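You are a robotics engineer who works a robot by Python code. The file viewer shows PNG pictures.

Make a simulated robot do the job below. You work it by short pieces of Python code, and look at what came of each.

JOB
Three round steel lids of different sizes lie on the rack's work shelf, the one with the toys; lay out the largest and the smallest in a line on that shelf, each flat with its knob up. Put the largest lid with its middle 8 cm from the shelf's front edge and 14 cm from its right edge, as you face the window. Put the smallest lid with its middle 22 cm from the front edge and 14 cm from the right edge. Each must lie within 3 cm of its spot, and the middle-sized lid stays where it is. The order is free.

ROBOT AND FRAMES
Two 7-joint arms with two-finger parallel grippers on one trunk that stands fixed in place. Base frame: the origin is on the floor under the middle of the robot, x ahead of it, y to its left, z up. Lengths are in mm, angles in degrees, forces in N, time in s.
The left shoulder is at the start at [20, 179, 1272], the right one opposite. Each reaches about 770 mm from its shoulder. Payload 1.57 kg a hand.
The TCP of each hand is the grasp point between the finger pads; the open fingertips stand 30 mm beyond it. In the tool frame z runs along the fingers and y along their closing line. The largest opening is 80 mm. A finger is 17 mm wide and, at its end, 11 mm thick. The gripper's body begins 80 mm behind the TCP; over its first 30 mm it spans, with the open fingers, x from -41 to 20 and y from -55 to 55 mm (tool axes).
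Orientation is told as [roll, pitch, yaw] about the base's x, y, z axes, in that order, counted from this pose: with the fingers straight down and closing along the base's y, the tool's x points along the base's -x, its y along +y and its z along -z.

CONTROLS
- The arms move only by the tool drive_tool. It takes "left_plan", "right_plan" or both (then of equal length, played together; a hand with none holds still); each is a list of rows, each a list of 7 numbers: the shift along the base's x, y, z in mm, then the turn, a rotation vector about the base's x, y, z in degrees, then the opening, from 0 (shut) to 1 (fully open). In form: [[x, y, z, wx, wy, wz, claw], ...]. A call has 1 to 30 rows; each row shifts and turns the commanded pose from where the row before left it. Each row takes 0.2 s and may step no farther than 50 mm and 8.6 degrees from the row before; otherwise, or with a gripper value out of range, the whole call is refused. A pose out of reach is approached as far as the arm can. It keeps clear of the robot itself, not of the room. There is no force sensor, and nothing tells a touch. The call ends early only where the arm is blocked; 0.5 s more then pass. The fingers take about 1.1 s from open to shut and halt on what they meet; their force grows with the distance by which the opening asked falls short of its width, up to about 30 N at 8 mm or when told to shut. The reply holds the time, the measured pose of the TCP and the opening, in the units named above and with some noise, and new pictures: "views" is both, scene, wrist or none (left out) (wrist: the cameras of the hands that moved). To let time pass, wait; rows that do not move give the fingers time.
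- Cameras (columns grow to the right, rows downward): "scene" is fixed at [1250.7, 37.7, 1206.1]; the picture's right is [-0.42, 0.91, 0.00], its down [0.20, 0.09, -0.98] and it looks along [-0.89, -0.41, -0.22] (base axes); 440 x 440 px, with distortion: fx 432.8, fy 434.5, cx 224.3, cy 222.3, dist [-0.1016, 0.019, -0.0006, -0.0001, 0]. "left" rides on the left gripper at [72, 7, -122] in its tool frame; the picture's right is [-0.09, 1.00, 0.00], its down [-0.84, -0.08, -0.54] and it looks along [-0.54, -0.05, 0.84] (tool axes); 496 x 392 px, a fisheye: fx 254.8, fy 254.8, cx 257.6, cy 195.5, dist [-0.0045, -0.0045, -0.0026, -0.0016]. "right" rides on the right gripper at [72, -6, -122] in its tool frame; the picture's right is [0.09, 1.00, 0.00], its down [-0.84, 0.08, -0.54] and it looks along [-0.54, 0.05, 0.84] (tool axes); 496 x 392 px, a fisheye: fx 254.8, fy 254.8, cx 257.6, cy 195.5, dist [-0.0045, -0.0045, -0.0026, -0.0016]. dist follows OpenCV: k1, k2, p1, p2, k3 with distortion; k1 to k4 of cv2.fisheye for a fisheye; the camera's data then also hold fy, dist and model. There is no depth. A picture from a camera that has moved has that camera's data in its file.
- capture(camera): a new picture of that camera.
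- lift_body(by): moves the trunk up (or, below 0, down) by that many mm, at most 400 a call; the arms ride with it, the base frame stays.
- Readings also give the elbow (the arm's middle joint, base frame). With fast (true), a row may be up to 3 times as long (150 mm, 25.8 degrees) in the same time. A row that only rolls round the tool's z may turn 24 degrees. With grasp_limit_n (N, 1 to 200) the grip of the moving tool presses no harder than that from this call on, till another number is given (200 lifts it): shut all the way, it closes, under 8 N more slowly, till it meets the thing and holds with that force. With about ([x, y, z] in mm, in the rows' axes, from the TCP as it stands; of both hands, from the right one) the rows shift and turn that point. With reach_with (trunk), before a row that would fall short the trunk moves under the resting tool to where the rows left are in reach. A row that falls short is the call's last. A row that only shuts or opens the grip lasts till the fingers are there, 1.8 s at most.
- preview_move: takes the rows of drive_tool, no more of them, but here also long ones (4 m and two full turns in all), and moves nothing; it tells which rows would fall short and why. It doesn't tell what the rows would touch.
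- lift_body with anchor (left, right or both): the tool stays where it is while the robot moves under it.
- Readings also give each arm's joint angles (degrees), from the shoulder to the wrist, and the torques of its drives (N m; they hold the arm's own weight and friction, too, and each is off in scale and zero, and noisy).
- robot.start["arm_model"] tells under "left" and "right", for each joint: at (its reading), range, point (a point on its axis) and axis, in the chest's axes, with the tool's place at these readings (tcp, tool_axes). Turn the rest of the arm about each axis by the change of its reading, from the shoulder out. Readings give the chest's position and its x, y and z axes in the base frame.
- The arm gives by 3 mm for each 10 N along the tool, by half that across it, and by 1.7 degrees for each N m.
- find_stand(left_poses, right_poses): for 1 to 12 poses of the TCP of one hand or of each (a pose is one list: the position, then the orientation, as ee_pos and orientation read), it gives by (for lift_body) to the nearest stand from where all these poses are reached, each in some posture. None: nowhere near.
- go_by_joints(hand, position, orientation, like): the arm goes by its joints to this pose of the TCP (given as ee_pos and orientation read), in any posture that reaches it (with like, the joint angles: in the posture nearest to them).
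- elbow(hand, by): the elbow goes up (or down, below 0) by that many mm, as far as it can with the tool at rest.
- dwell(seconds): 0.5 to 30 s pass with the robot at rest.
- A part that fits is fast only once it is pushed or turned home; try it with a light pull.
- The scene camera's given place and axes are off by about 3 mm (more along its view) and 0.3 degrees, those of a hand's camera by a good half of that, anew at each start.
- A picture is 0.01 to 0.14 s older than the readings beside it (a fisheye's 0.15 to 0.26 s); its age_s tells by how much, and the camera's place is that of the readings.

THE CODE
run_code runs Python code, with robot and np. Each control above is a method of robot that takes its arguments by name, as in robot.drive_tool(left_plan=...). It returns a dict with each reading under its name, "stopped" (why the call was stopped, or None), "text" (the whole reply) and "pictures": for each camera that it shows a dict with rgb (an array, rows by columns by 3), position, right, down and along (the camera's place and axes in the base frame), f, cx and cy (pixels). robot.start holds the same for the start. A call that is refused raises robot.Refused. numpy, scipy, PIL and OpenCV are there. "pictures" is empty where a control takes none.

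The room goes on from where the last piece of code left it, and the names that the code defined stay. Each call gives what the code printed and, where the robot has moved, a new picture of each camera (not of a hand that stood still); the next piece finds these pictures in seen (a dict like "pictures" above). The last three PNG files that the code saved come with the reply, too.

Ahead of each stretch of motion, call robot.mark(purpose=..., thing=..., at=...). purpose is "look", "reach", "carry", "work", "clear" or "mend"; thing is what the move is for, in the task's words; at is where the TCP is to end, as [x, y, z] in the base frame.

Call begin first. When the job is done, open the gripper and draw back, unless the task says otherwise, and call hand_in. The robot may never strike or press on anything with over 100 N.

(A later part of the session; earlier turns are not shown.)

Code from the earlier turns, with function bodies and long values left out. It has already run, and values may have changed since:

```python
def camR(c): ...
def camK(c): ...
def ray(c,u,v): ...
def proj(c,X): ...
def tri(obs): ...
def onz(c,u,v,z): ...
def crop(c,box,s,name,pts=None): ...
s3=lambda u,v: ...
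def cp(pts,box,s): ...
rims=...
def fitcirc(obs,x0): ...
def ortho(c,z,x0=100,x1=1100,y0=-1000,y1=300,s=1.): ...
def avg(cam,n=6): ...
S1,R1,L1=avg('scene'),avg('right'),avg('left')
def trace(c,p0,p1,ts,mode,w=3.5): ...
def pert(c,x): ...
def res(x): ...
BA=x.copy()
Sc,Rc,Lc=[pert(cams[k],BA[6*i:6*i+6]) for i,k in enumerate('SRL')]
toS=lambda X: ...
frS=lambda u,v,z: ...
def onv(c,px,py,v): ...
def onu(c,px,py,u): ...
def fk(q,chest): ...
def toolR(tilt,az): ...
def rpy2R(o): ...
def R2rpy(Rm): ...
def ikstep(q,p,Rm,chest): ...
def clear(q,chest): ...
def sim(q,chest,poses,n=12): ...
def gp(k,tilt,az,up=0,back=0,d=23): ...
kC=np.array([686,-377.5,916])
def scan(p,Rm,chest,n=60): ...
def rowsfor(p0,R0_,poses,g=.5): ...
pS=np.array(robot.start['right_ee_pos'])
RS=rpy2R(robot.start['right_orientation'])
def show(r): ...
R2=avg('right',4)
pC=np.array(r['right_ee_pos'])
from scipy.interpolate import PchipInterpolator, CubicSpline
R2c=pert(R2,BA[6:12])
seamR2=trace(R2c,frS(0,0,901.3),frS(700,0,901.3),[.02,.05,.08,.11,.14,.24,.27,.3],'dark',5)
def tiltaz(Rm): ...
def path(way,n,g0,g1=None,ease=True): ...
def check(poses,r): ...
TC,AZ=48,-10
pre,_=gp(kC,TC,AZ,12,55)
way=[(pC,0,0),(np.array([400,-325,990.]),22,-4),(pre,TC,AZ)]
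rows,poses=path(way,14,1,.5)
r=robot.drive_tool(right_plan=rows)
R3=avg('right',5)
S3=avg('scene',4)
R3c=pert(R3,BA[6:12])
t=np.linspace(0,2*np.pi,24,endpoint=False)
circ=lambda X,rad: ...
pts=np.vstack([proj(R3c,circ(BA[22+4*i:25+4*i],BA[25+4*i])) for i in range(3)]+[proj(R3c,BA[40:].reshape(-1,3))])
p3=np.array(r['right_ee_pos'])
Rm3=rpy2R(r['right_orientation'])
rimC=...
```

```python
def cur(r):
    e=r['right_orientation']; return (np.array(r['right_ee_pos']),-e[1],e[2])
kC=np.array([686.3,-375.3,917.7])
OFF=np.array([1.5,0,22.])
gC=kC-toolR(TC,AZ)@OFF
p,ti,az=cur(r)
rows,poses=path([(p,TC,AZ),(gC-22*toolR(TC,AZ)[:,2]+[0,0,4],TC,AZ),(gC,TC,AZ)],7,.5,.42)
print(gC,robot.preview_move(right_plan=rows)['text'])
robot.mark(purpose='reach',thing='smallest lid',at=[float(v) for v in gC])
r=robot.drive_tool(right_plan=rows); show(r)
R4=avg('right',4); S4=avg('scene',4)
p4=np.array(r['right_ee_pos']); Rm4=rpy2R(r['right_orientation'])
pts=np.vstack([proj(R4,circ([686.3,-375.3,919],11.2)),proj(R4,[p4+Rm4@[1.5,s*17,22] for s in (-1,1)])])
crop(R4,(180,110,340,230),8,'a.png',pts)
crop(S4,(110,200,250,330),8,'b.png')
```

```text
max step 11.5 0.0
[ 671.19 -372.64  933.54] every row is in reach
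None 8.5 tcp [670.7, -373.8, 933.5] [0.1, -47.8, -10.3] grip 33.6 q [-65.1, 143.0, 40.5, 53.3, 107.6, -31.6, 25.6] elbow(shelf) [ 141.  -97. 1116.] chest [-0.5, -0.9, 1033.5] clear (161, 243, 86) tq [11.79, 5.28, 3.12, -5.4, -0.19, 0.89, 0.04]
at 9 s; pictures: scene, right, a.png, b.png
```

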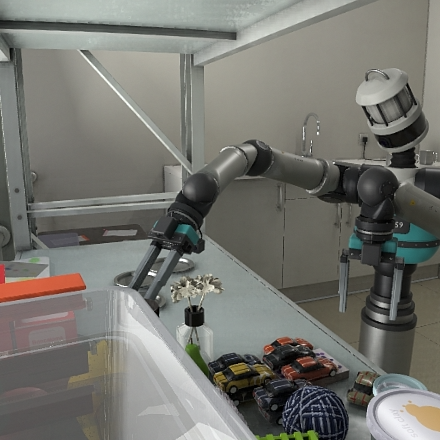

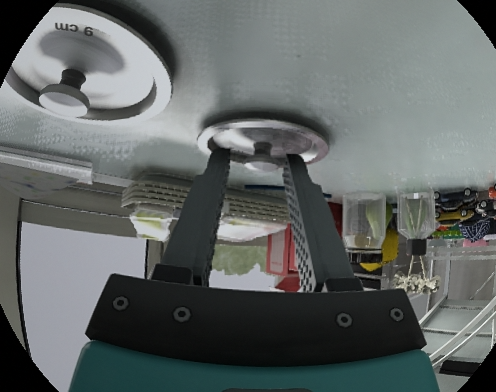

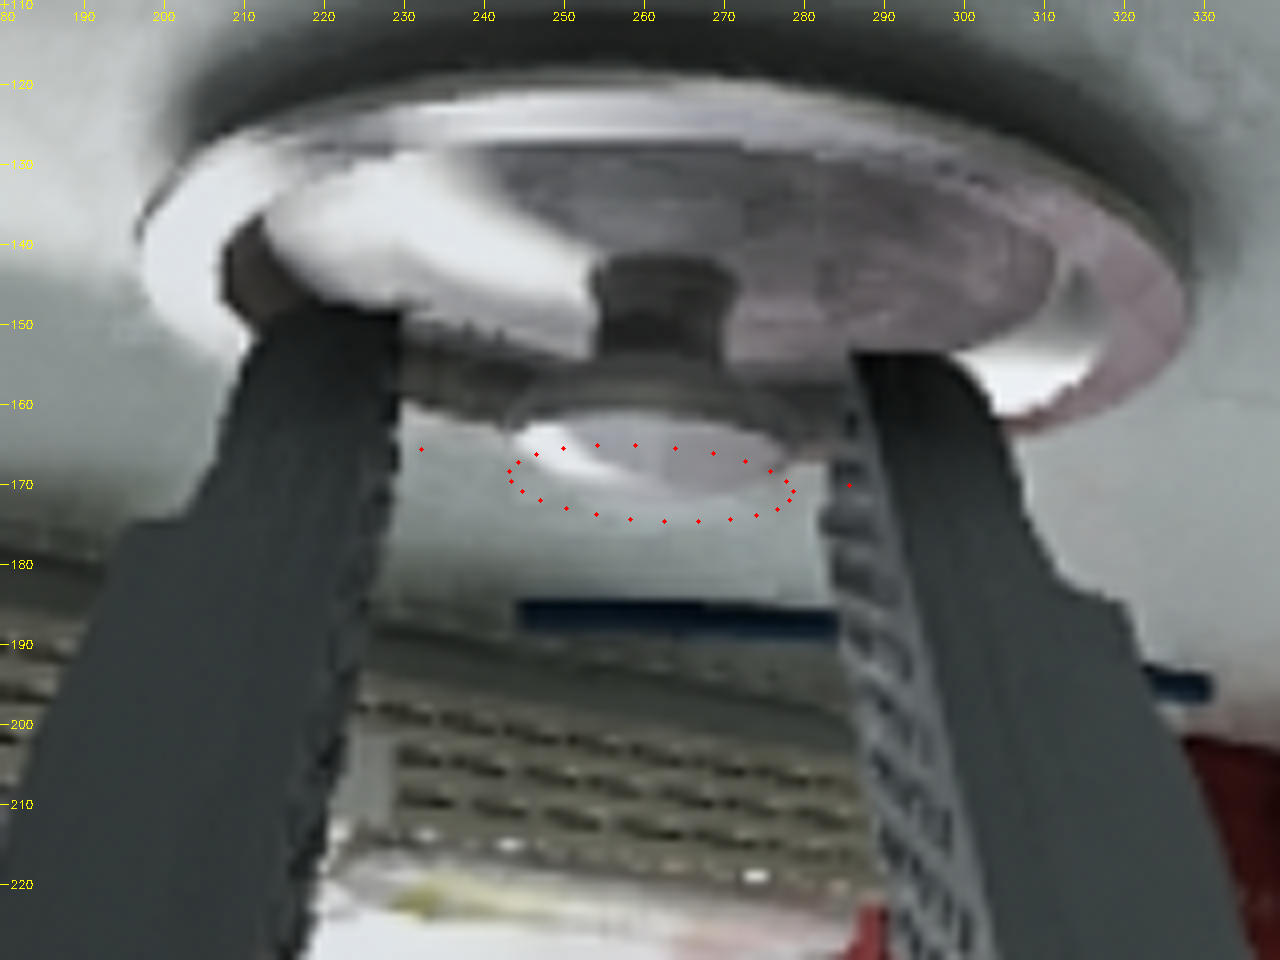

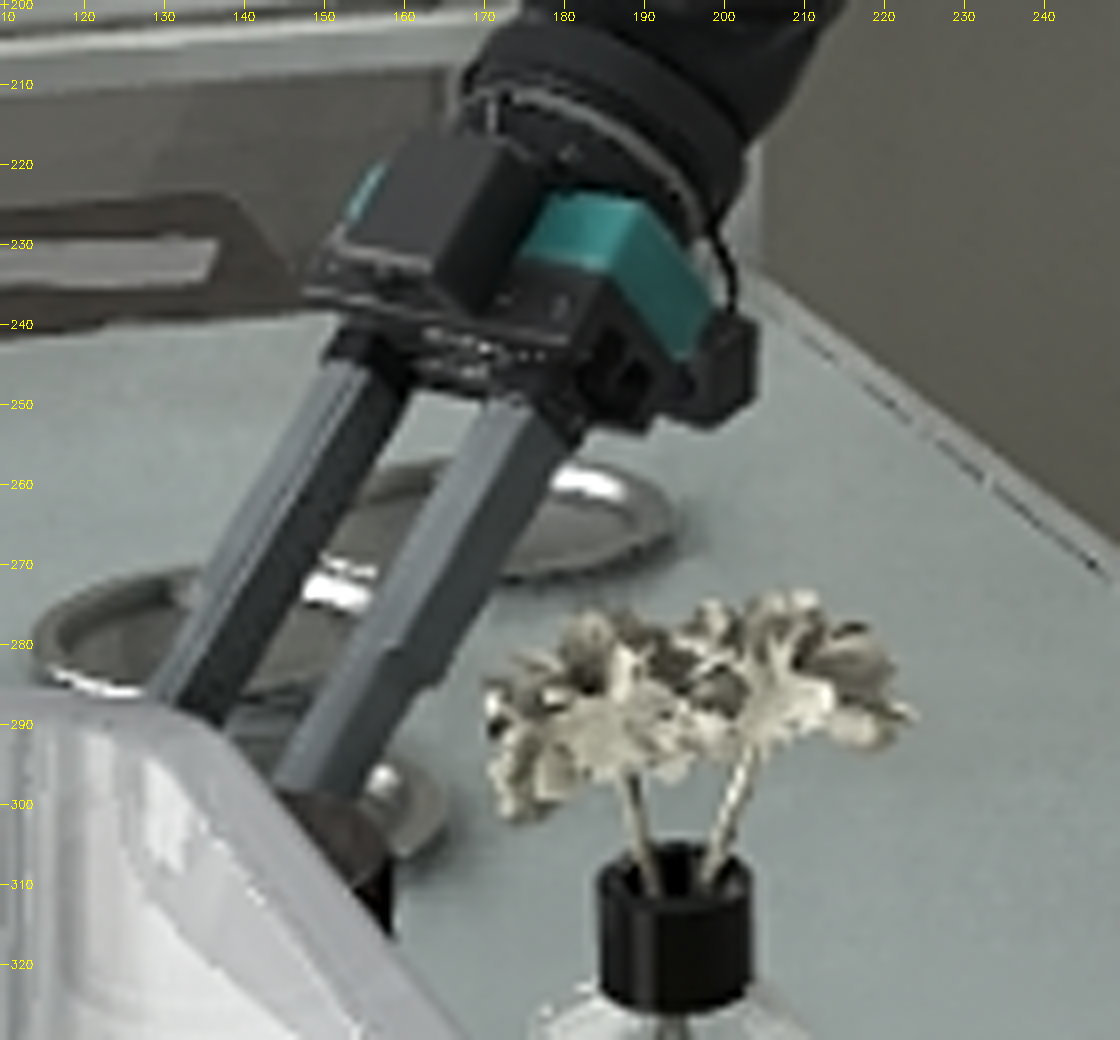

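```python
for obs in ([(R3,259.8,130.3),(R4,260.5,166)],[(R3,259.8,130.3),(R4,260.5,166),(R1,211,276.7),(L1,98,237.3)]):
    K,e=tri(obs); print(K,e,'tool',Rm4.T@(K-[0,0,1.5]-p4))
print('B',tri([(R3,126.7,74),(R4,63.5,103)]))
rimC4=cp([(140,250),(650,70),(1188,300),(300,112),(1000,130),(1050,420),(230,355)],(180,110),8)
print(fitcirc([(R3,rimC),(R4,rimC4)],np.array([686,-378,907,42.])))
print('stem base',tri([(R3,260.7,115.7),(R4,262.4,144)]))
print(Rm4.T@(R4['position']-p4), p4+Rm4@[8.5,0,30])
```

```text
[ 708.4  -378.21  909.74] [0.3, 0.3] tool [-6.73  2.33 45.04]
[ 684.24 -374.8   918.61] [1.8, 1.8, 2.3, 2.4] tool [ 3.07  1.4  21.02]
B (array([ 593.54, -446.42,  917.98]), [2.0, 2.0])
(array([ 720.52, -379.94,  891.24,   50.6 ]), array([ 0.6 ,  1.1 ,  1.57,  0.55,  1.32,  1.9 ,  0.11,  1.19, -0.63, -0.89, -1.48, -0.21, -1.96, -0.72, -0.89]))
stem base (array([ 720.97, -379.77,  887.73]), [0.1, 0.1])
[  73.07   -7.73 -121.83] [ 686.96 -376.7   907.05]
at 9 s; pictures: none, as the robot has not moved
```

```python
r=robot.drive_tool(right_plan=[[0,0,0,0,0,0,0]],grasp_limit_n=18); show(r)
R5=avg('right',3); crop(R5,(180,110,340,230),8,'a.png')
```

```text
None 9.5 tcp [670.7, -373.8, 933.6] [0.1, -47.8, -10.3] grip 22.0 q [-65.1, 143.0, 40.5, 53.3, 107.6, -31.6, 25.6] elbow(shelf) [ 141.  -97. 1116.] chest [-0.5, -0.9, 1033.5] clear (161, 243, 86) tq [11.68, 4.81, 3.21, -5.31, -0.1, 0.75, 0.02]
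at 10 s; pictures: scene, right, a.png
```

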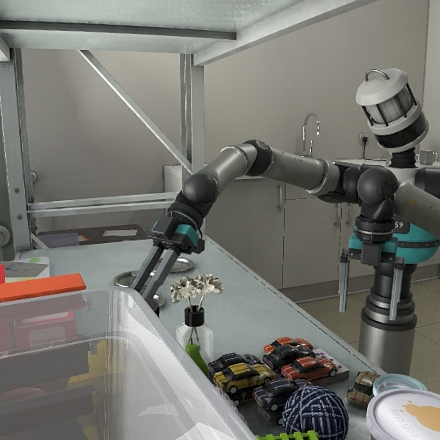

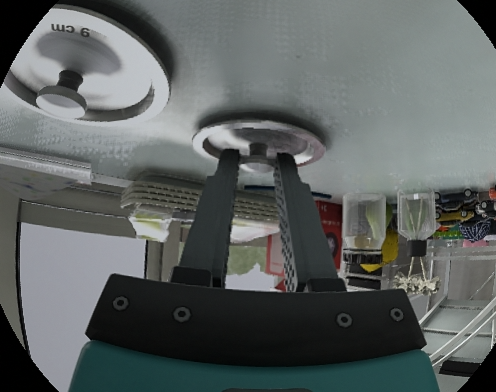

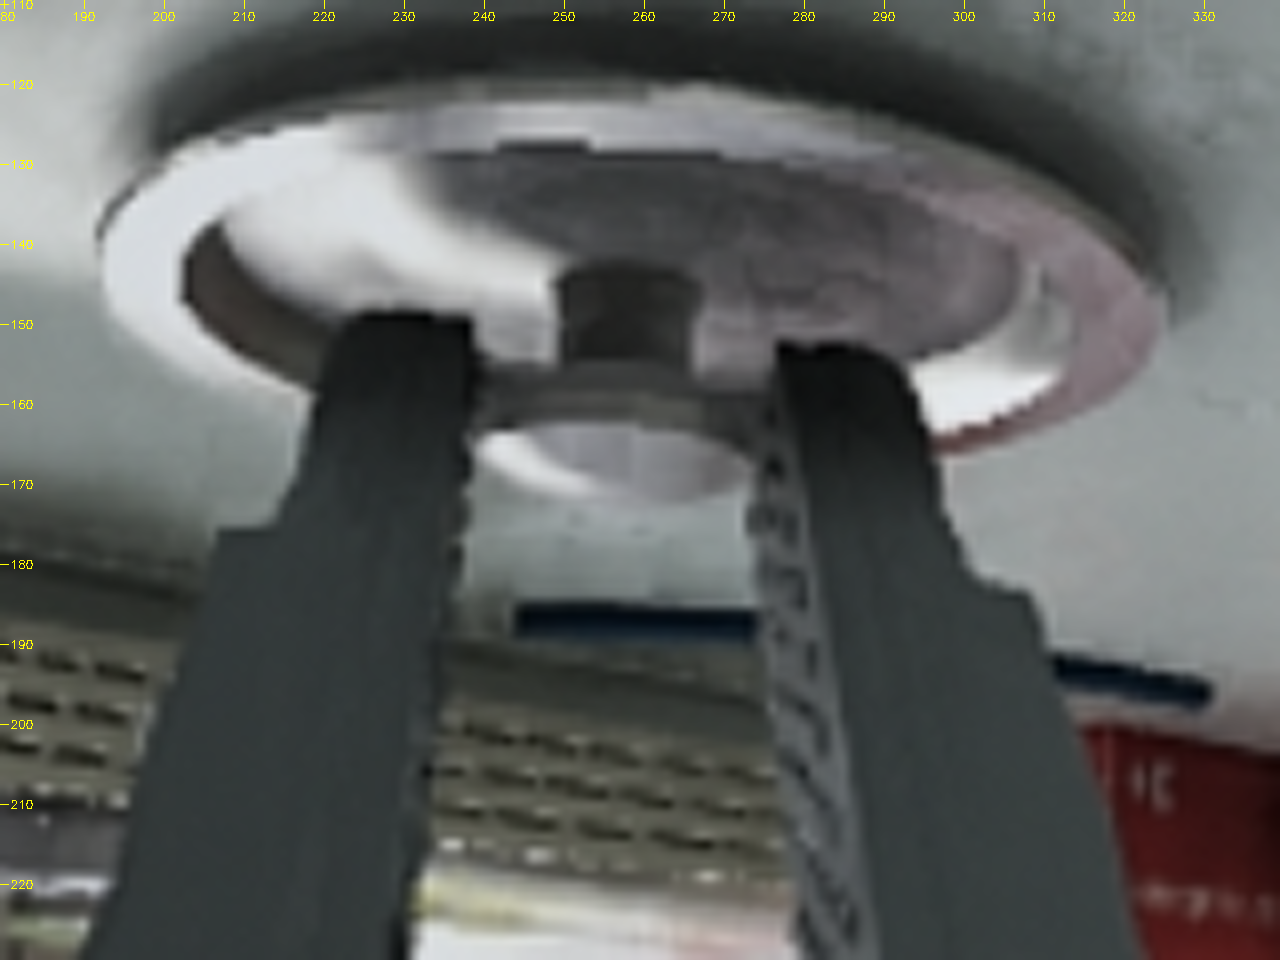

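```python
AZ2=-62
pG=np.array(r['right_ee_pos']); 
tcpAt=lambda k,ti,az:np.array(k)-toolR(ti,az)@OFF
kz=(pG+toolR(TC,AZ)@OFF)[2]
tC=frS(140,211,kz)
up=pG+[-3,0,38]
rows1,poses1=path([(pG,TC,AZ),(pG+[0,0,18],TC,AZ),(up,TC,AZ)],4,0)
mid=tcpAt(frS(285,215,kz+48),TC,-40)
over=tcpAt(tC+[0,0,22],TC,AZ2)
rows2,poses2=path([(up,TC,AZ),(mid,TC,-40),(tcpAt(frS(165,211,kz+40),TC,-58),TC,-58),(over,TC,AZ2)],15,0)
check(poses1+poses2+[(tcpAt(tC,TC,AZ2),toolR(TC,AZ2))],r); print(robot.preview_move(right_plan=rows1+rows2)['text'])
```

```text
max step 11.9 0.0
max step 25.6 4.8
[427. 243. 914.] cam [330. 114. 962.] [-65. 143.  41.  53. 108. -32.  26.] 0.0 (162, 243, 86)
[427. 243. 921.] cam [330. 114. 969.] [-65. 143.  41.  53. 108. -33.  25.] 0.0 (162, 240, 93)
[427. 243. 933.] cam [330. 114. 981.] [-64. 143.  42.  52. 109. -34.  24.] 0.0 (163, 235, 105)
[426. 242. 944.] cam [329. 113. 993.] [-62. 143.  42.  52. 109. -36.  23.] 0.0 (162, 228, 117)
[425. 241. 952.] cam [ 328.  112. 1000.] [-62. 143.  42.  52. 109. -36.  23.] 0.0 (161, 224, 124)
[425. 241. 952.] cam [ 328.  112. 1000.] [-62. 143.  42.  52. 109. -36.  23.] 0.0 (161, 224, 124)
[417. 239. 953.] cam [ 324.  107. 1001.] [-59. 143.  39.  56. 107. -36.  28.] 0.0 (157, 219, 125)
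[404. 237. 955.] cam [ 319.  100. 1003.] [-56. 142.  35.  60. 103. -36.  36.] 0.0 (153, 212, 127)
[388. 234. 956.] cam [ 313.   92. 1005.] [-52. 142.  31.  64.  99. -36.  44.] 0.0 (150, 204, 129)
[369. 232. 958.] cam [ 304.   84. 1006.] [-49. 142.  27.  69.  95. -37.  53.] 0.0 (148, 197, 131)
[347. 229. 960.] cam [ 295.   76. 1008.] [-45. 142.  23.  73.  92. -39.  61.] 0.0 (145, 191, 132)
[323. 226. 961.] cam [ 284.   69. 1009.] [-42. 142.  20.  77.  89. -41.  68.] 0.0 (143, 187, 134)
[298. 223. 961.] cam [ 272.   64. 1010.] [-39. 141.  17.  80.  87. -43.  74.] 0.0 (140, 184, 134)
[272. 221. 961.] cam [ 259.   60. 1010.] [-36. 140.  14.  83.  85. -45.  79.] 0.0 (136, 182, 134)
[245. 219. 961.] cam [ 243.   58. 1009.] [-34. 139.  12.  85.  83. -48.  82.] 0.0 (130, 181, 133)
[218. 219. 959.] cam [ 227.   58. 1008.] [-31. 138.   9.  87.  82. -49.  85.] 0.0 (124, 181, 132)
[194. 218. 957.] cam [ 212.   58. 1006.] [-29. 136.   7.  88.  81. -51.  87.] 0.0 (117, 182, 130)
[174. 218. 955.] cam [ 200.   59. 1003.] [-28. 135.   5.  89.  80. -52.  89.] 0.0 (111, 183, 128)
[157. 218. 951.] cam [ 190.   60. 1000.] [-27. 135.   3.  89.  79. -53.  90.] 0.0 (107, 185, 124)
[146. 218. 943.] cam [184.  61. 991.] [-27. 134.   2.  90.  78. -53.  93.] 0.0 (103, 188, 115)
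[138. 218. 936.] cam [179.  62. 984.] [-27. 134.   1.  90.  77. -53.  94.] 0.0 (101, 190, 108)
[138. 218. 914.] cam [179.  62. 962.] [-30. 133.   1.  91.  74. -52.  98.] 0.0 (100, 195, 86)
every row is in reach
at 10 s; pictures: scene
```

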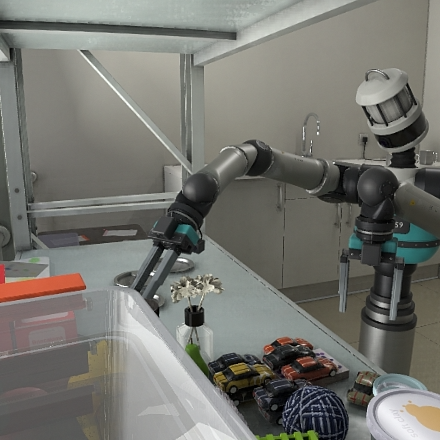

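```python
robot.mark(purpose='carry',thing='smallest lid',at=[float(v) for v in tcpAt(tC,TC,AZ2)])
r=robot.drive_tool(right_plan=rows1); show(r)
R6=avg('right',3); crop(R6,(180,110,340,230),8,'a.png')
S6=avg('scene',3); crop(S6,(110,200,250,330),8,'b.png')
```

```text
None 10.7 tcp [665.6, -372.2, 971.1] [0.1, -47.8, -10.3] grip 22.0 q [-61.1, 142.9, 41.8, 53.2, 108.7, -36.4, 23.6] elbow(shelf) [ 135. -100. 1132.] chest [-0.6, -0.9, 1033.5] clear (160, 223, 125) tq [11.62, 4.57, 3.2, -5.31, -0.2, 0.84, 0.02]
at 11 s; pictures: scene, right, a.png, b.png
```

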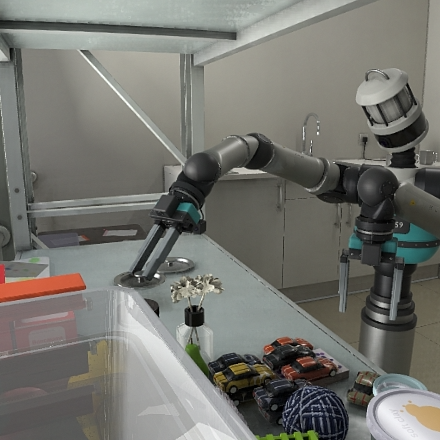

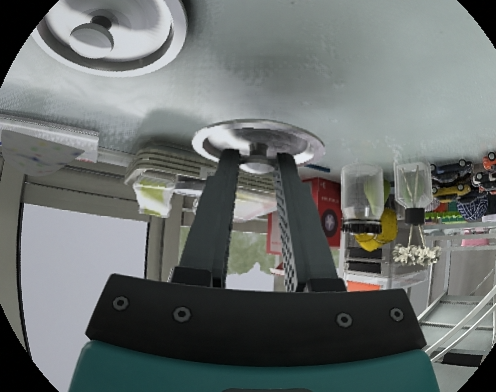

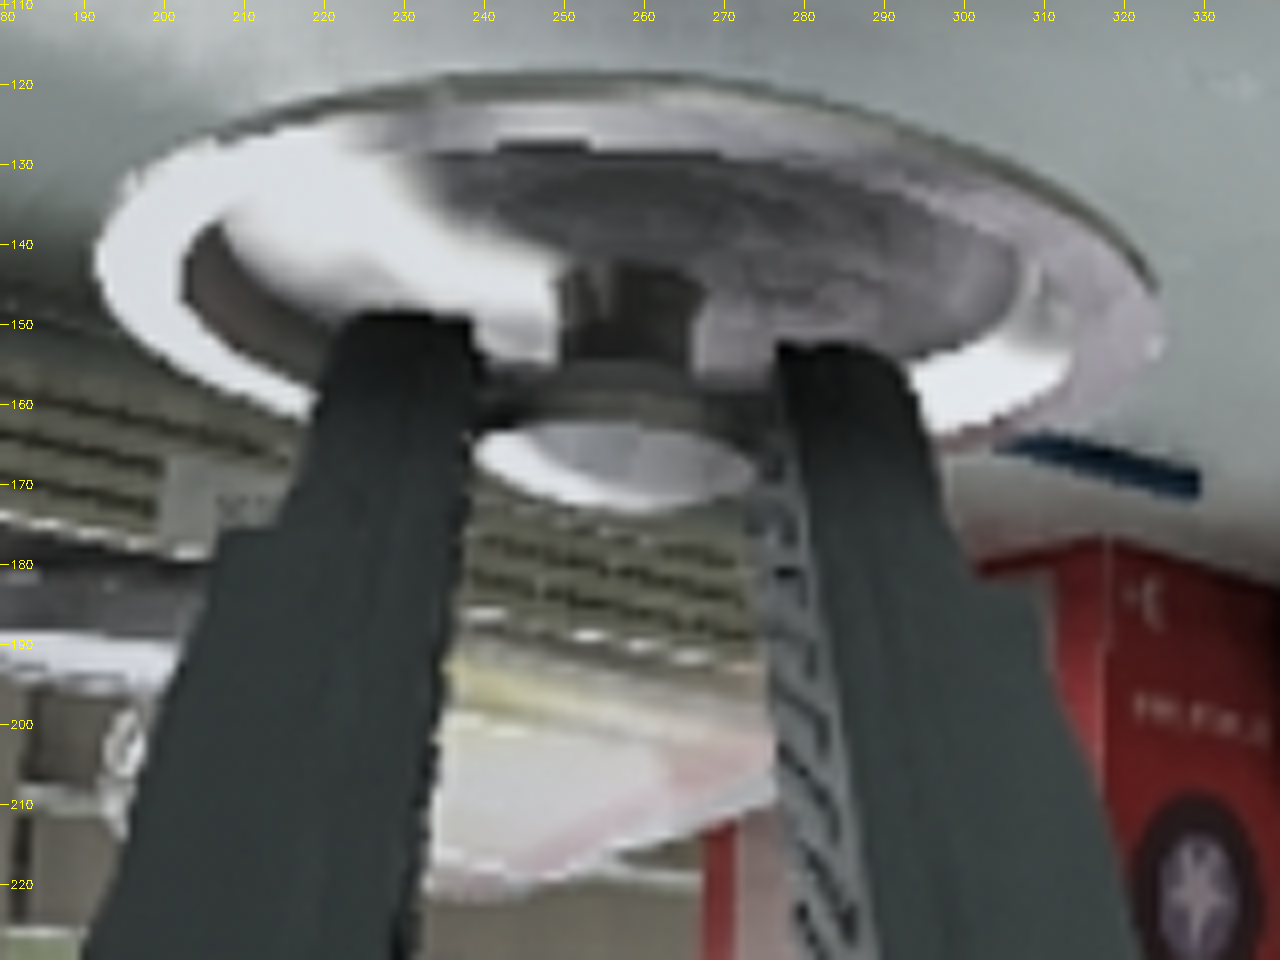

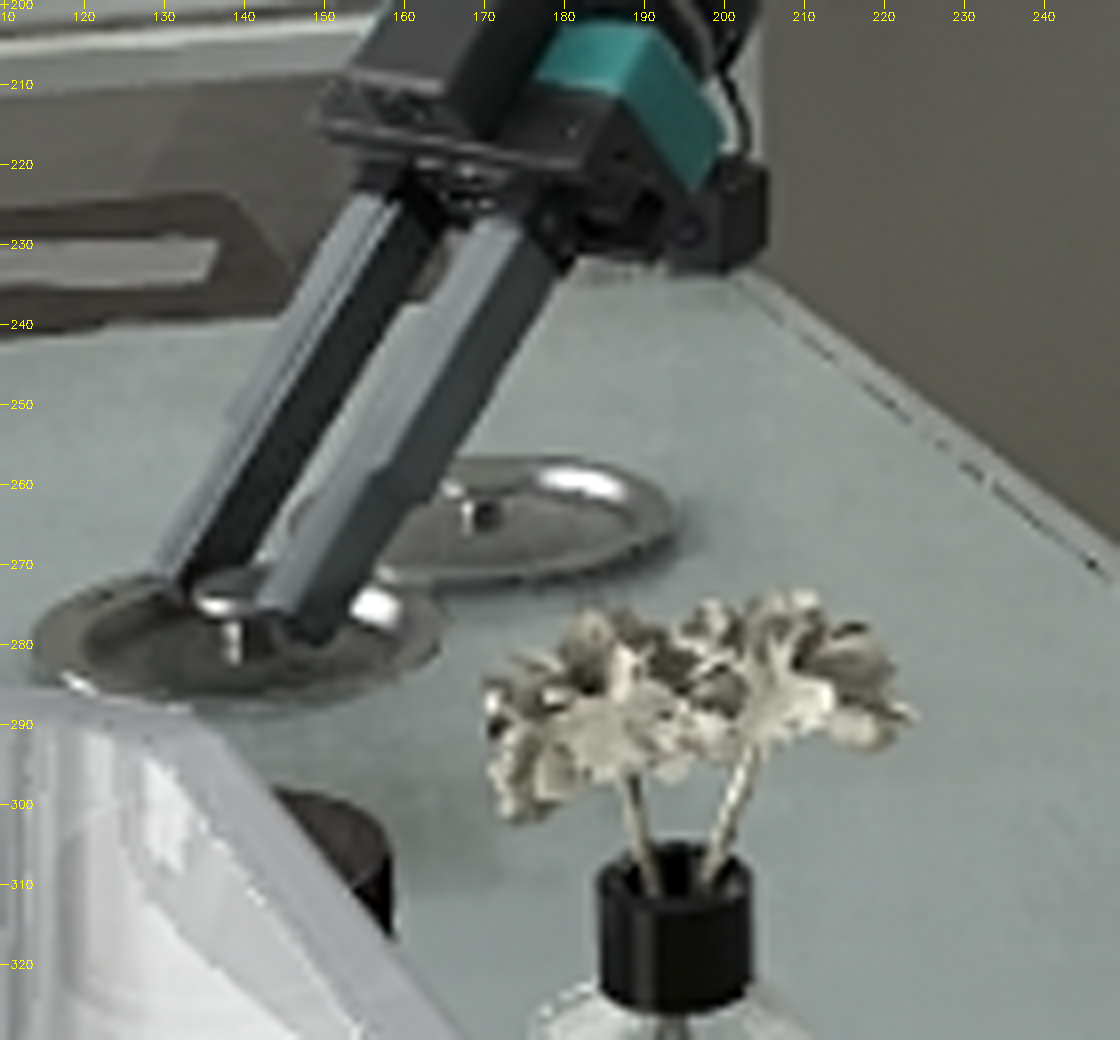

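```python
r=robot.drive_tool(right_plan=rows2); show(r); print(over)
R7=avg('right',4); S7=avg('scene',3)
pts=np.vstack([proj(R7,[frS(0,v,901.8) for v in range(20,460,30)]),proj(R7,circ(frS(140,211,901.8),42)),proj(R7,circ(BA[22:25],52)),proj(R7,[[494,-436,919]])])
crop(R7,(0,0,496,392),3,'a.png',pts); crop(S7,(40,100,300,320),5,'b.png')
```

```text
None 14.2 tcp [457.7, -544.5, 955.4] [-0.1, -48.2, -62.0] grip 22.0 q [-28.6, 123.5, 13.0, 90.5, 69.0, -63.4, 90.6] elbow(shelf) [  -2. -129. 1165.] chest [0.0, -0.0, 1031.6] clear (81, 212, 108) tq [6.43, 13.71, 4.37, -5.22, -0.57, 0.0, -0.08]
[ 459.74 -544.83  955.6 ]
at 14 s; pictures: scene, right, a.png, b.png
```

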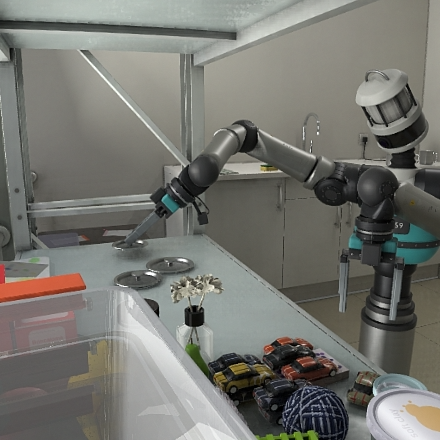

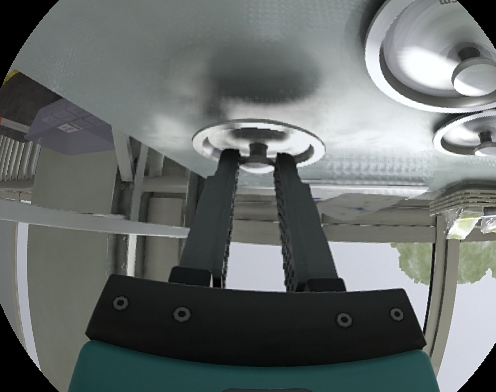

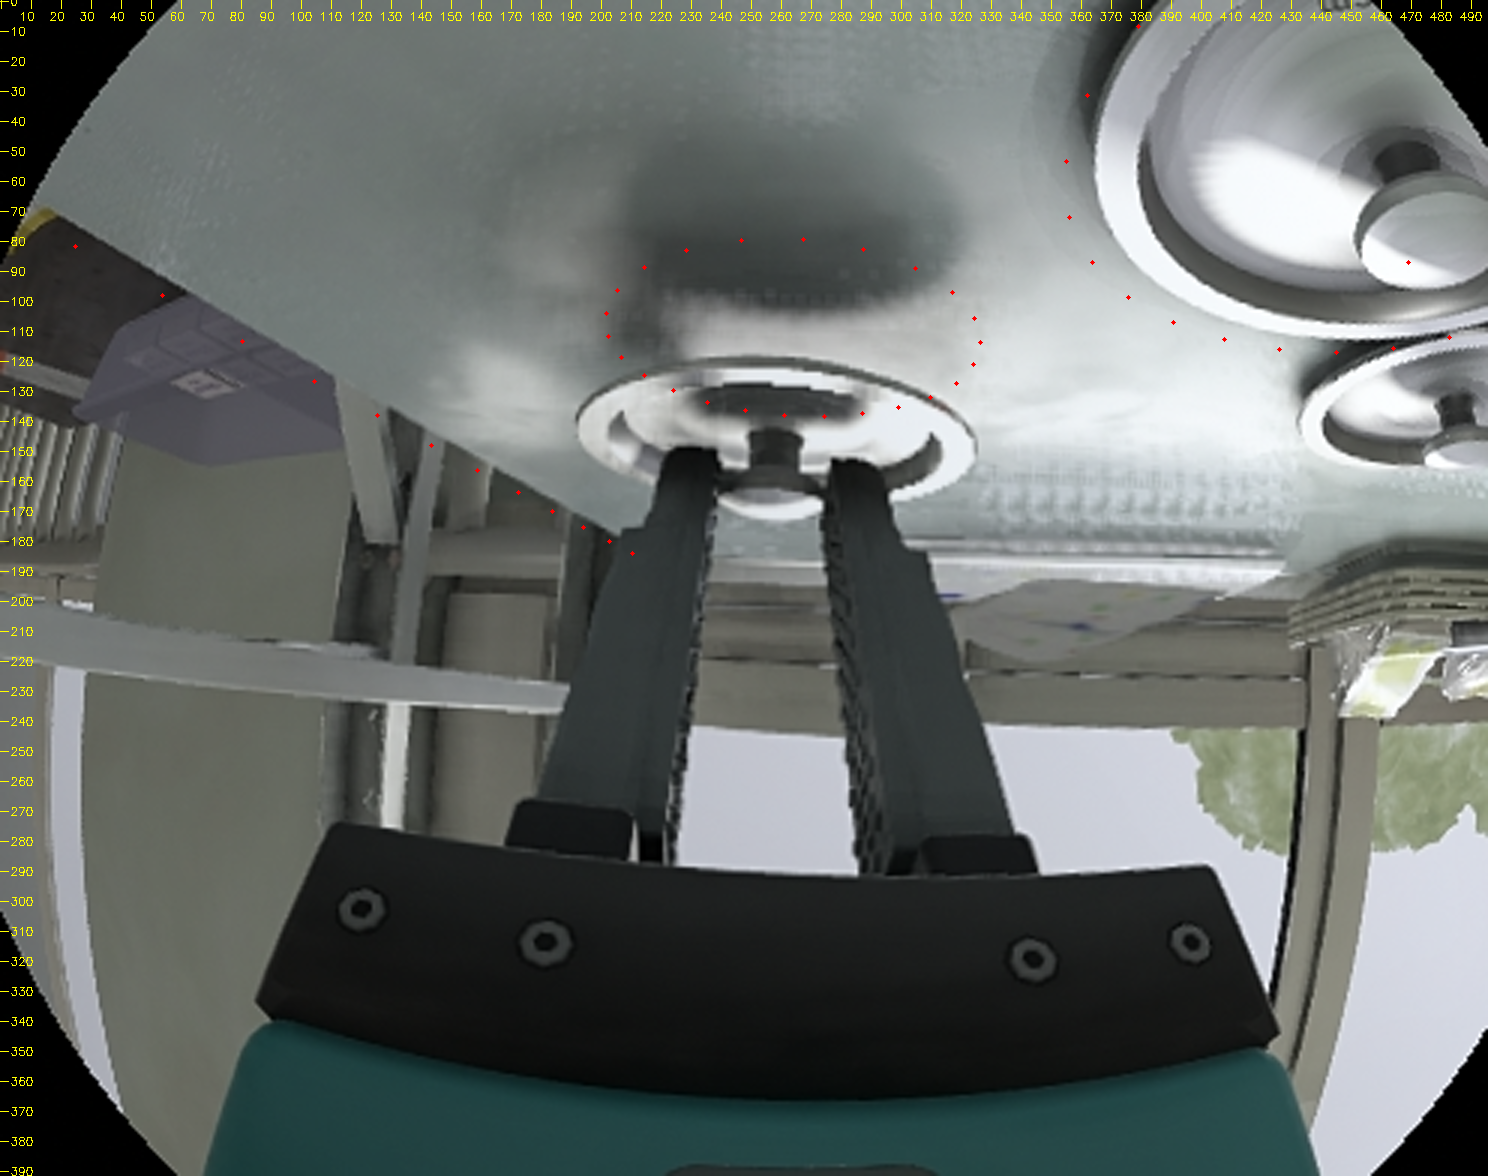

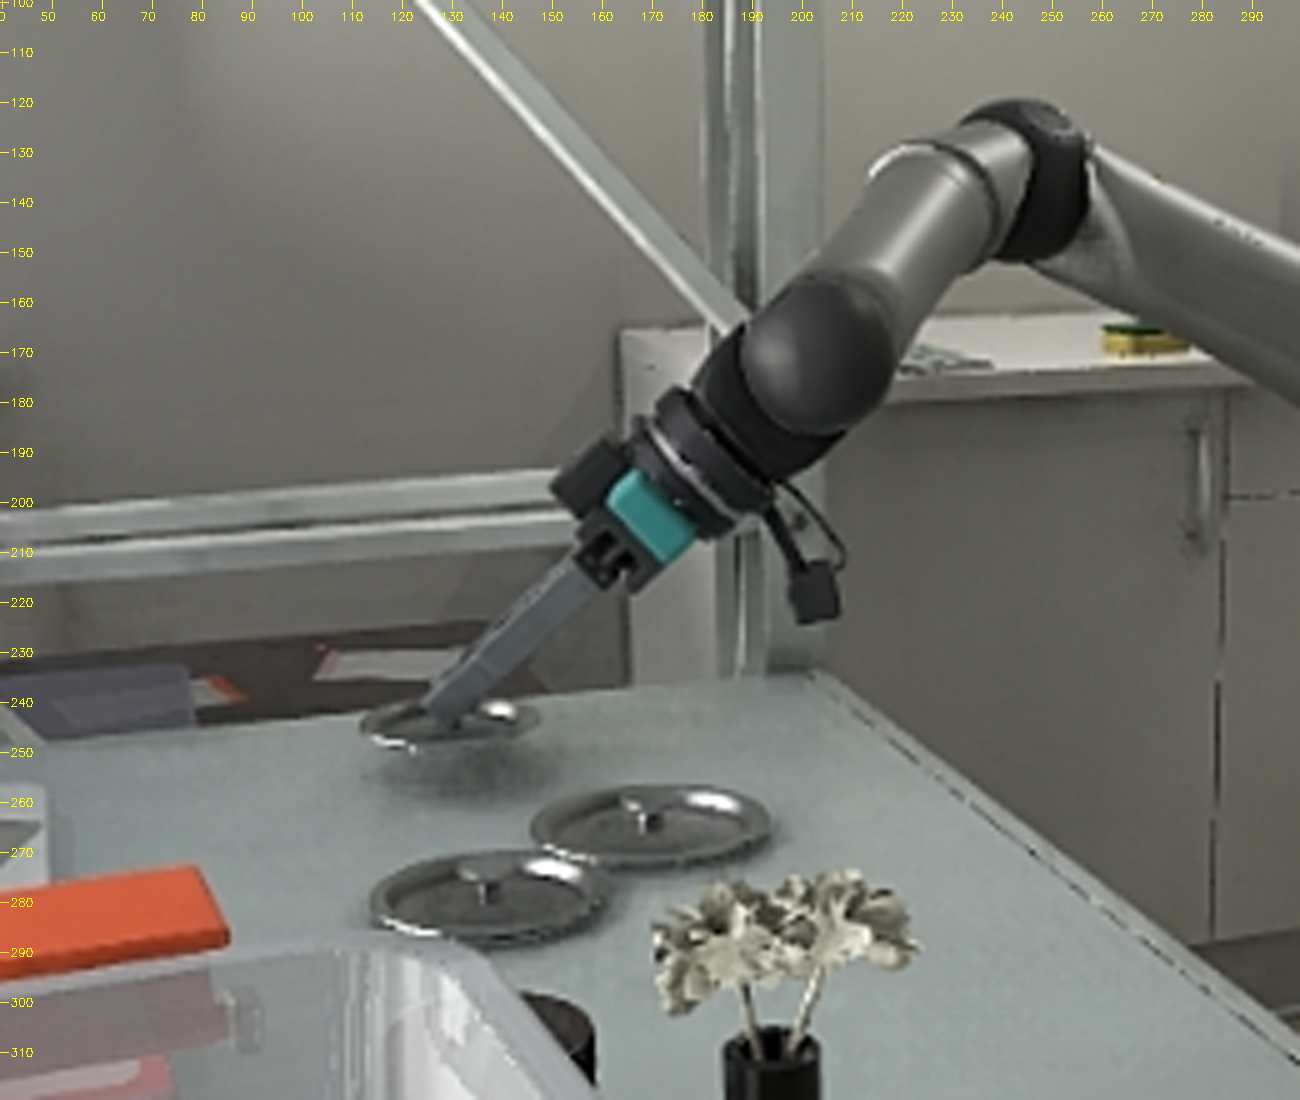

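```python
p=np.array(r['right_ee_pos']); goal=tcpAt(frS(141,211,kz-0.8),TC,AZ2)
rows,poses=path([(p,TC,AZ2),(np.r_[goal[:2],goal[2]+9],TC,AZ2),(goal,TC,AZ2)],5,0)
r=robot.drive_tool(right_plan=rows); show(r); print(goal)
R8=avg('right',4); S8=avg('scene',3)
crop(R8,(180,100,340,220),8,'a.png'); crop(S8,(90,210,200,290),10,'b.png')
```

```text
max step 5.9 0.0
None 15.6 tcp [461.7, -544.3, 932.2] [-0.1, -48.2, -62.0] grip 22.0 q [-32.4, 123.3, 13.2, 90.3, 66.8, -61.4, 93.7] elbow(shelf) [   2. -125. 1157.] chest [-0.1, -0.1, 1031.6] clear (80, 219, 84) tq [6.37, 12.95, 4.14, -4.75, -0.4, 0.15, -0.09]
[ 460.44 -544.12  932.8 ]
at 16 s; pictures: scene, right, a.png, b.png
```

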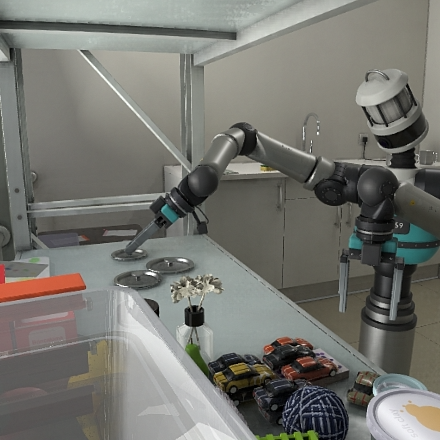

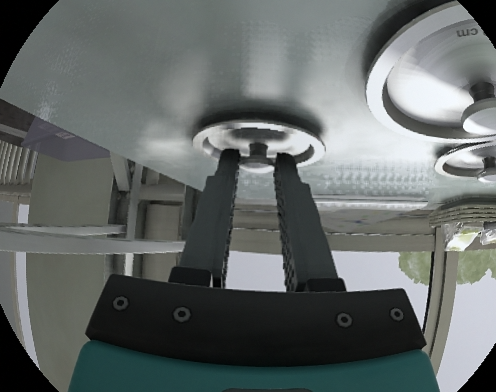

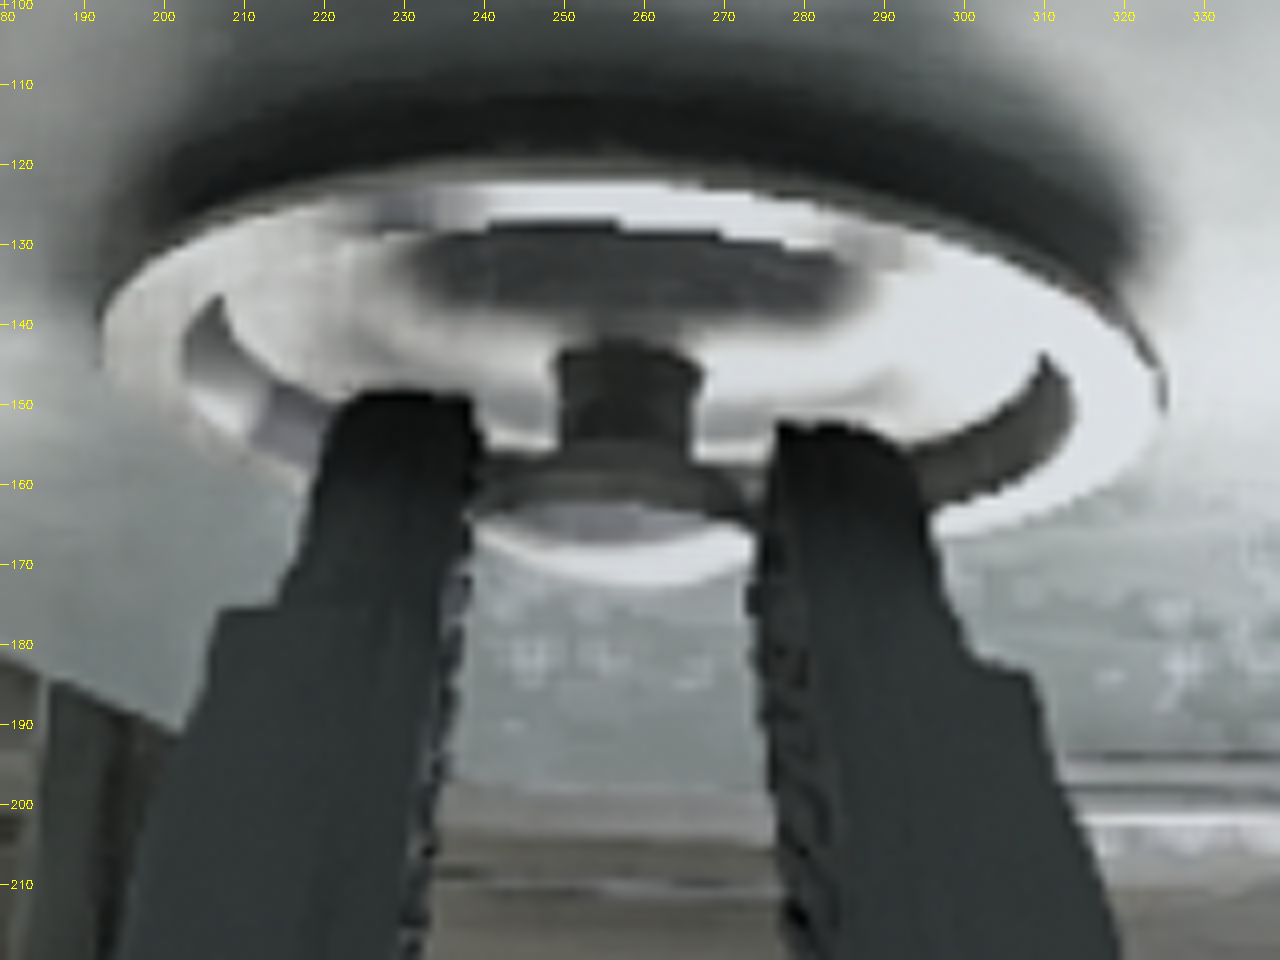

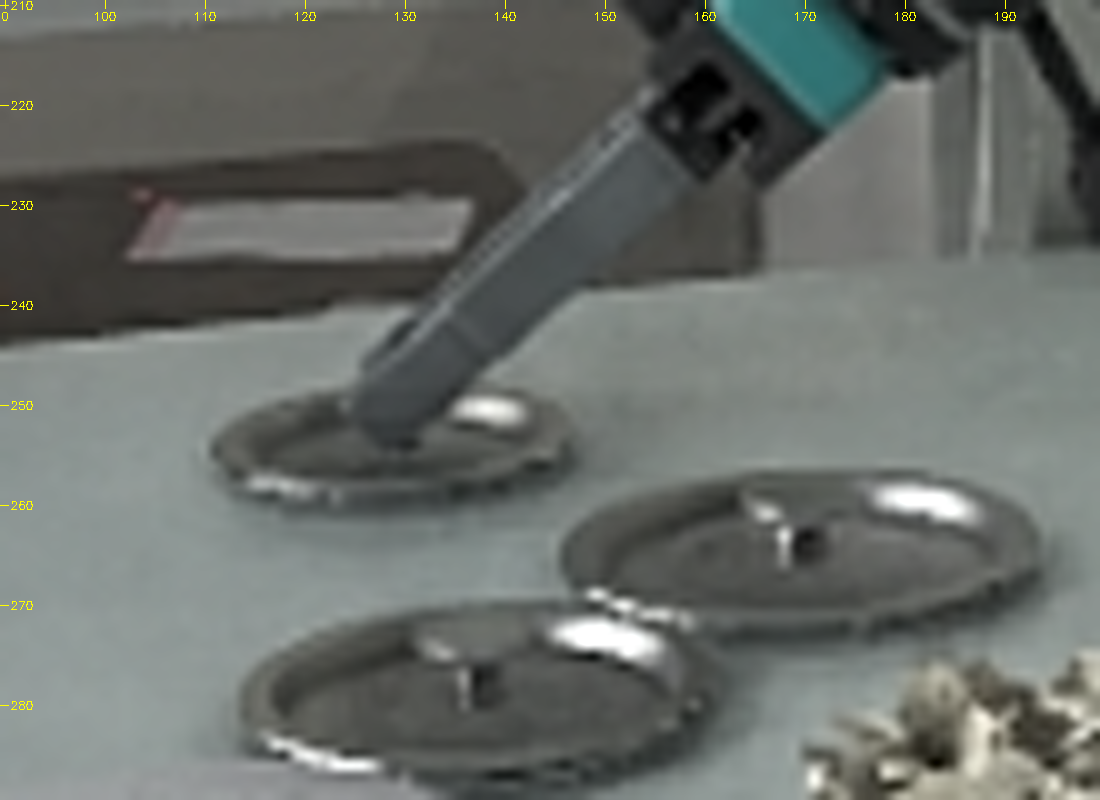

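```python
rimC8s=cp([(208,450),(574,432),(470,384),(380,497),(270,404),(500,480),(250,484)],(90,210),10)
rimC8=cp([(100,335),(600,155),(1168,400),(300,197),(950,225),(1050,515),(200,425)],(180,100),8)
print(fitcirc([(Sc,rimC8s),(R8,rimC8)],np.array([470,-559,907,42.])))
rimA8s=cp([(560,555),(1048,545),(860,468),(780,628),(650,496),(980,485),(960,608),(620,608)],(90,210),10)
im=R8['rgb']; crop(R8,(340,0,496,200),6,'a.png')
crop(R7,(340,0,496,200),6,'b.png')
```

```text
(array([ 469.11, -561.02,  905.  ,   42.94]), array([-1.26,  0.97, -1.44,  1.11, -1.81,  1.33,  0.83, -0.27, -1.42,  0.52,  0.57, -0.11, -1.1 ,  1.77]))
at 16 s; pictures: a.png, b.png
```

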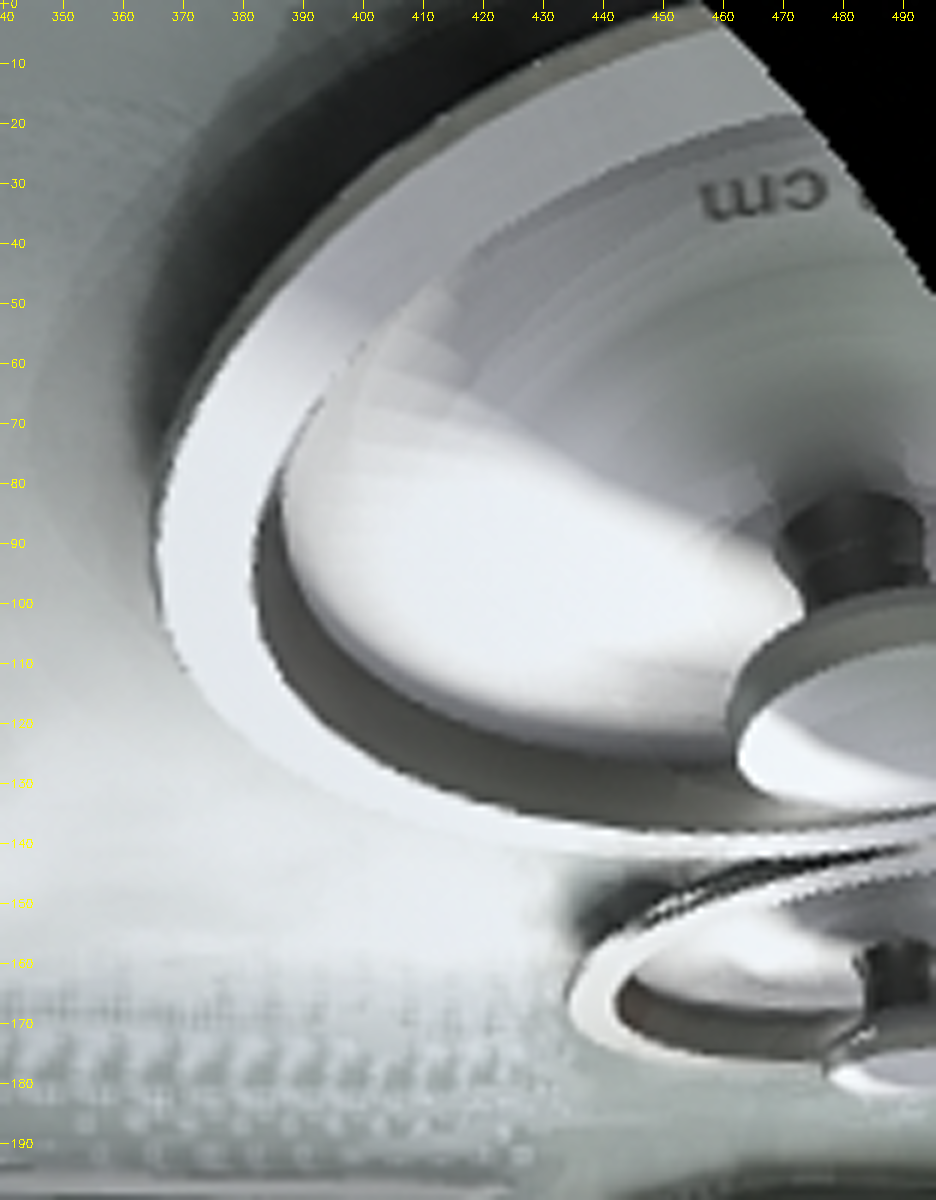

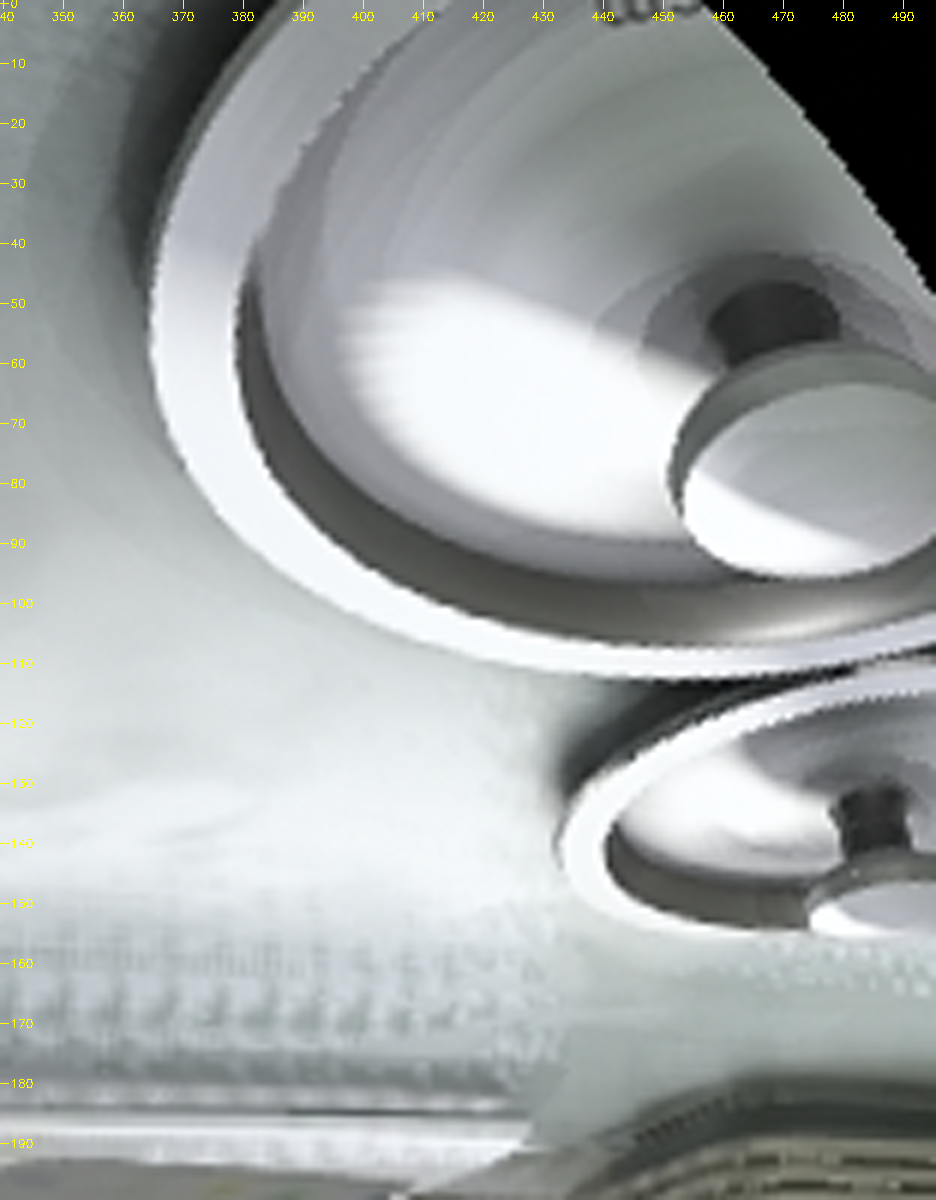

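```python
TA,AZA=25,-62
OFFA=np.array([0,0,23.])
kA=np.array([494.5,-435,917.2])
p=np.array(r['right_ee_pos'])
gA=kA-toolR(TA,AZA)@OFFA
preA=gA-42*toolR(TA,AZA)[:,2]
w1=p-28*toolR(TC,AZ2)[:,2]+[0,0,14]
rowsA,posesA=path([(p,TC,AZ2),(w1,TC-2,AZ2),((w1+preA)/2+[0,0,10],36,AZ2),(preA,TA,AZA)],11,.42,.46)
check(posesA+[(gA,toolR(TA,AZA))],r)
rel=[[0,0,0,0,0,0,.42]]
print(robot.preview_move(right_plan=rel+rowsA)['text'])
robot.mark(purpose='clear',thing='smallest lid',at=[float(v) for v in w1])
r=robot.drive_tool(right_plan=rel); show(r)
robot.mark(purpose='reach',thing='largest lid',at=[float(v) for v in preA])
r=robot.drive_tool(right_plan=rowsA); show(r); print(preA)
R9=avg('right',4); S9=avg('scene',3)
pts=np.vstack([proj(R9,circ([494.5,-435,907.5],52)),proj(R9,circ([494.5,-435,918.5],11.2))])
crop(R9,(150,20,370,220),6,'a.png',pts); crop(S9,(90,200,220,300),9,'b.png')
```

```text
max step 20.6 3.6
[140. 219. 912.] cam [181.  63. 960.] [-32. 123.  13.  90.  67. -62.  94.] 0.0 (81, 219, 85)
[140. 214. 921.] cam [181.  58. 969.] [-30. 123.  13.  91.  68. -63.  93.] 0.0 (82, 217, 94)
[141. 207. 933.] cam [182.  52. 983.] [-28. 123.  13.  92.  69. -65.  91.] 0.0 (83, 213, 107)
[145. 199. 943.] cam [186.  45. 997.] [-26. 124.  14.  93.  72. -66.  90.] 0.0 (87, 207, 119)
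[156. 190. 950.] cam [ 196.   38. 1008.] [-26. 125.  15.  93.  76. -68.  89.] 0.0 (92, 200, 127)
[173. 180. 954.] cam [ 212.   31. 1022.] [-28. 128.  18.  91.  81. -69.  87.] 0.0 (100, 192, 136)
[191. 169. 956.] cam [ 229.   24. 1033.] [-30. 130.  21.  88.  87. -71.  85.] 0.0 (107, 185, 143)
[207. 158. 956.] cam [ 244.   18. 1041.] [-32. 132.  23.  86.  91. -72.  83.] 0.0 (113, 180, 146)
[222. 149. 954.] cam [ 257.   13. 1047.] [-34. 133.  26.  84.  95. -73.  82.] 0.0 (119, 176, 148)
[235. 140. 953.] cam [ 269.    8. 1052.] [-35. 134.  27.  82.  99. -74.  81.] 0.0 (123, 174, 148)
[245. 133. 951.] cam [ 278.    5. 1055.] [-37. 135.  29.  81. 101. -75.  81.] 0.0 (126, 173, 148)
[251. 129. 949.] cam [ 283.    4. 1056.] [-38. 136.  30.  80. 103. -76.  80.] 0.0 (128, 172, 148)
[246. 146. 911.] cam [ 278.   21. 1018.] [-42. 135.  29.  78. 101. -71.  80.] 0.0 (122, 195, 110)
every row is in reach
None 16.1 tcp [461.8, -544.2, 932.1] [-0.1, -48.2, -62.0] grip 33.9 q [-32.3, 123.3, 13.2, 90.4, 66.9, -61.4, 93.7] elbow(shelf) [   2. -125. 1157.] chest [0.0, -0.1, 1031.6] clear (80, 219, 84) tq [7.0, 12.48, 3.97, -4.63, -0.61, -0.02, -0.02]
None 18.8 tcp [480.1, -411.3, 976.1] [0.0, -24.9, -61.9] grip 36.1 q [-37.7, 135.7, 29.8, 79.7, 102.9, -75.9, 80.1] elbow(shelf) [  63. -127. 1192.] chest [-0.1, -0.1, 1031.6] clear (127, 173, 147) tq [8.54, 8.9, 3.61, -5.5, -0.4, 0.25, -0.07]
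[ 481.6  -410.75  976.11]
at 19 s; pictures: scene, right, a.png, b.png
```

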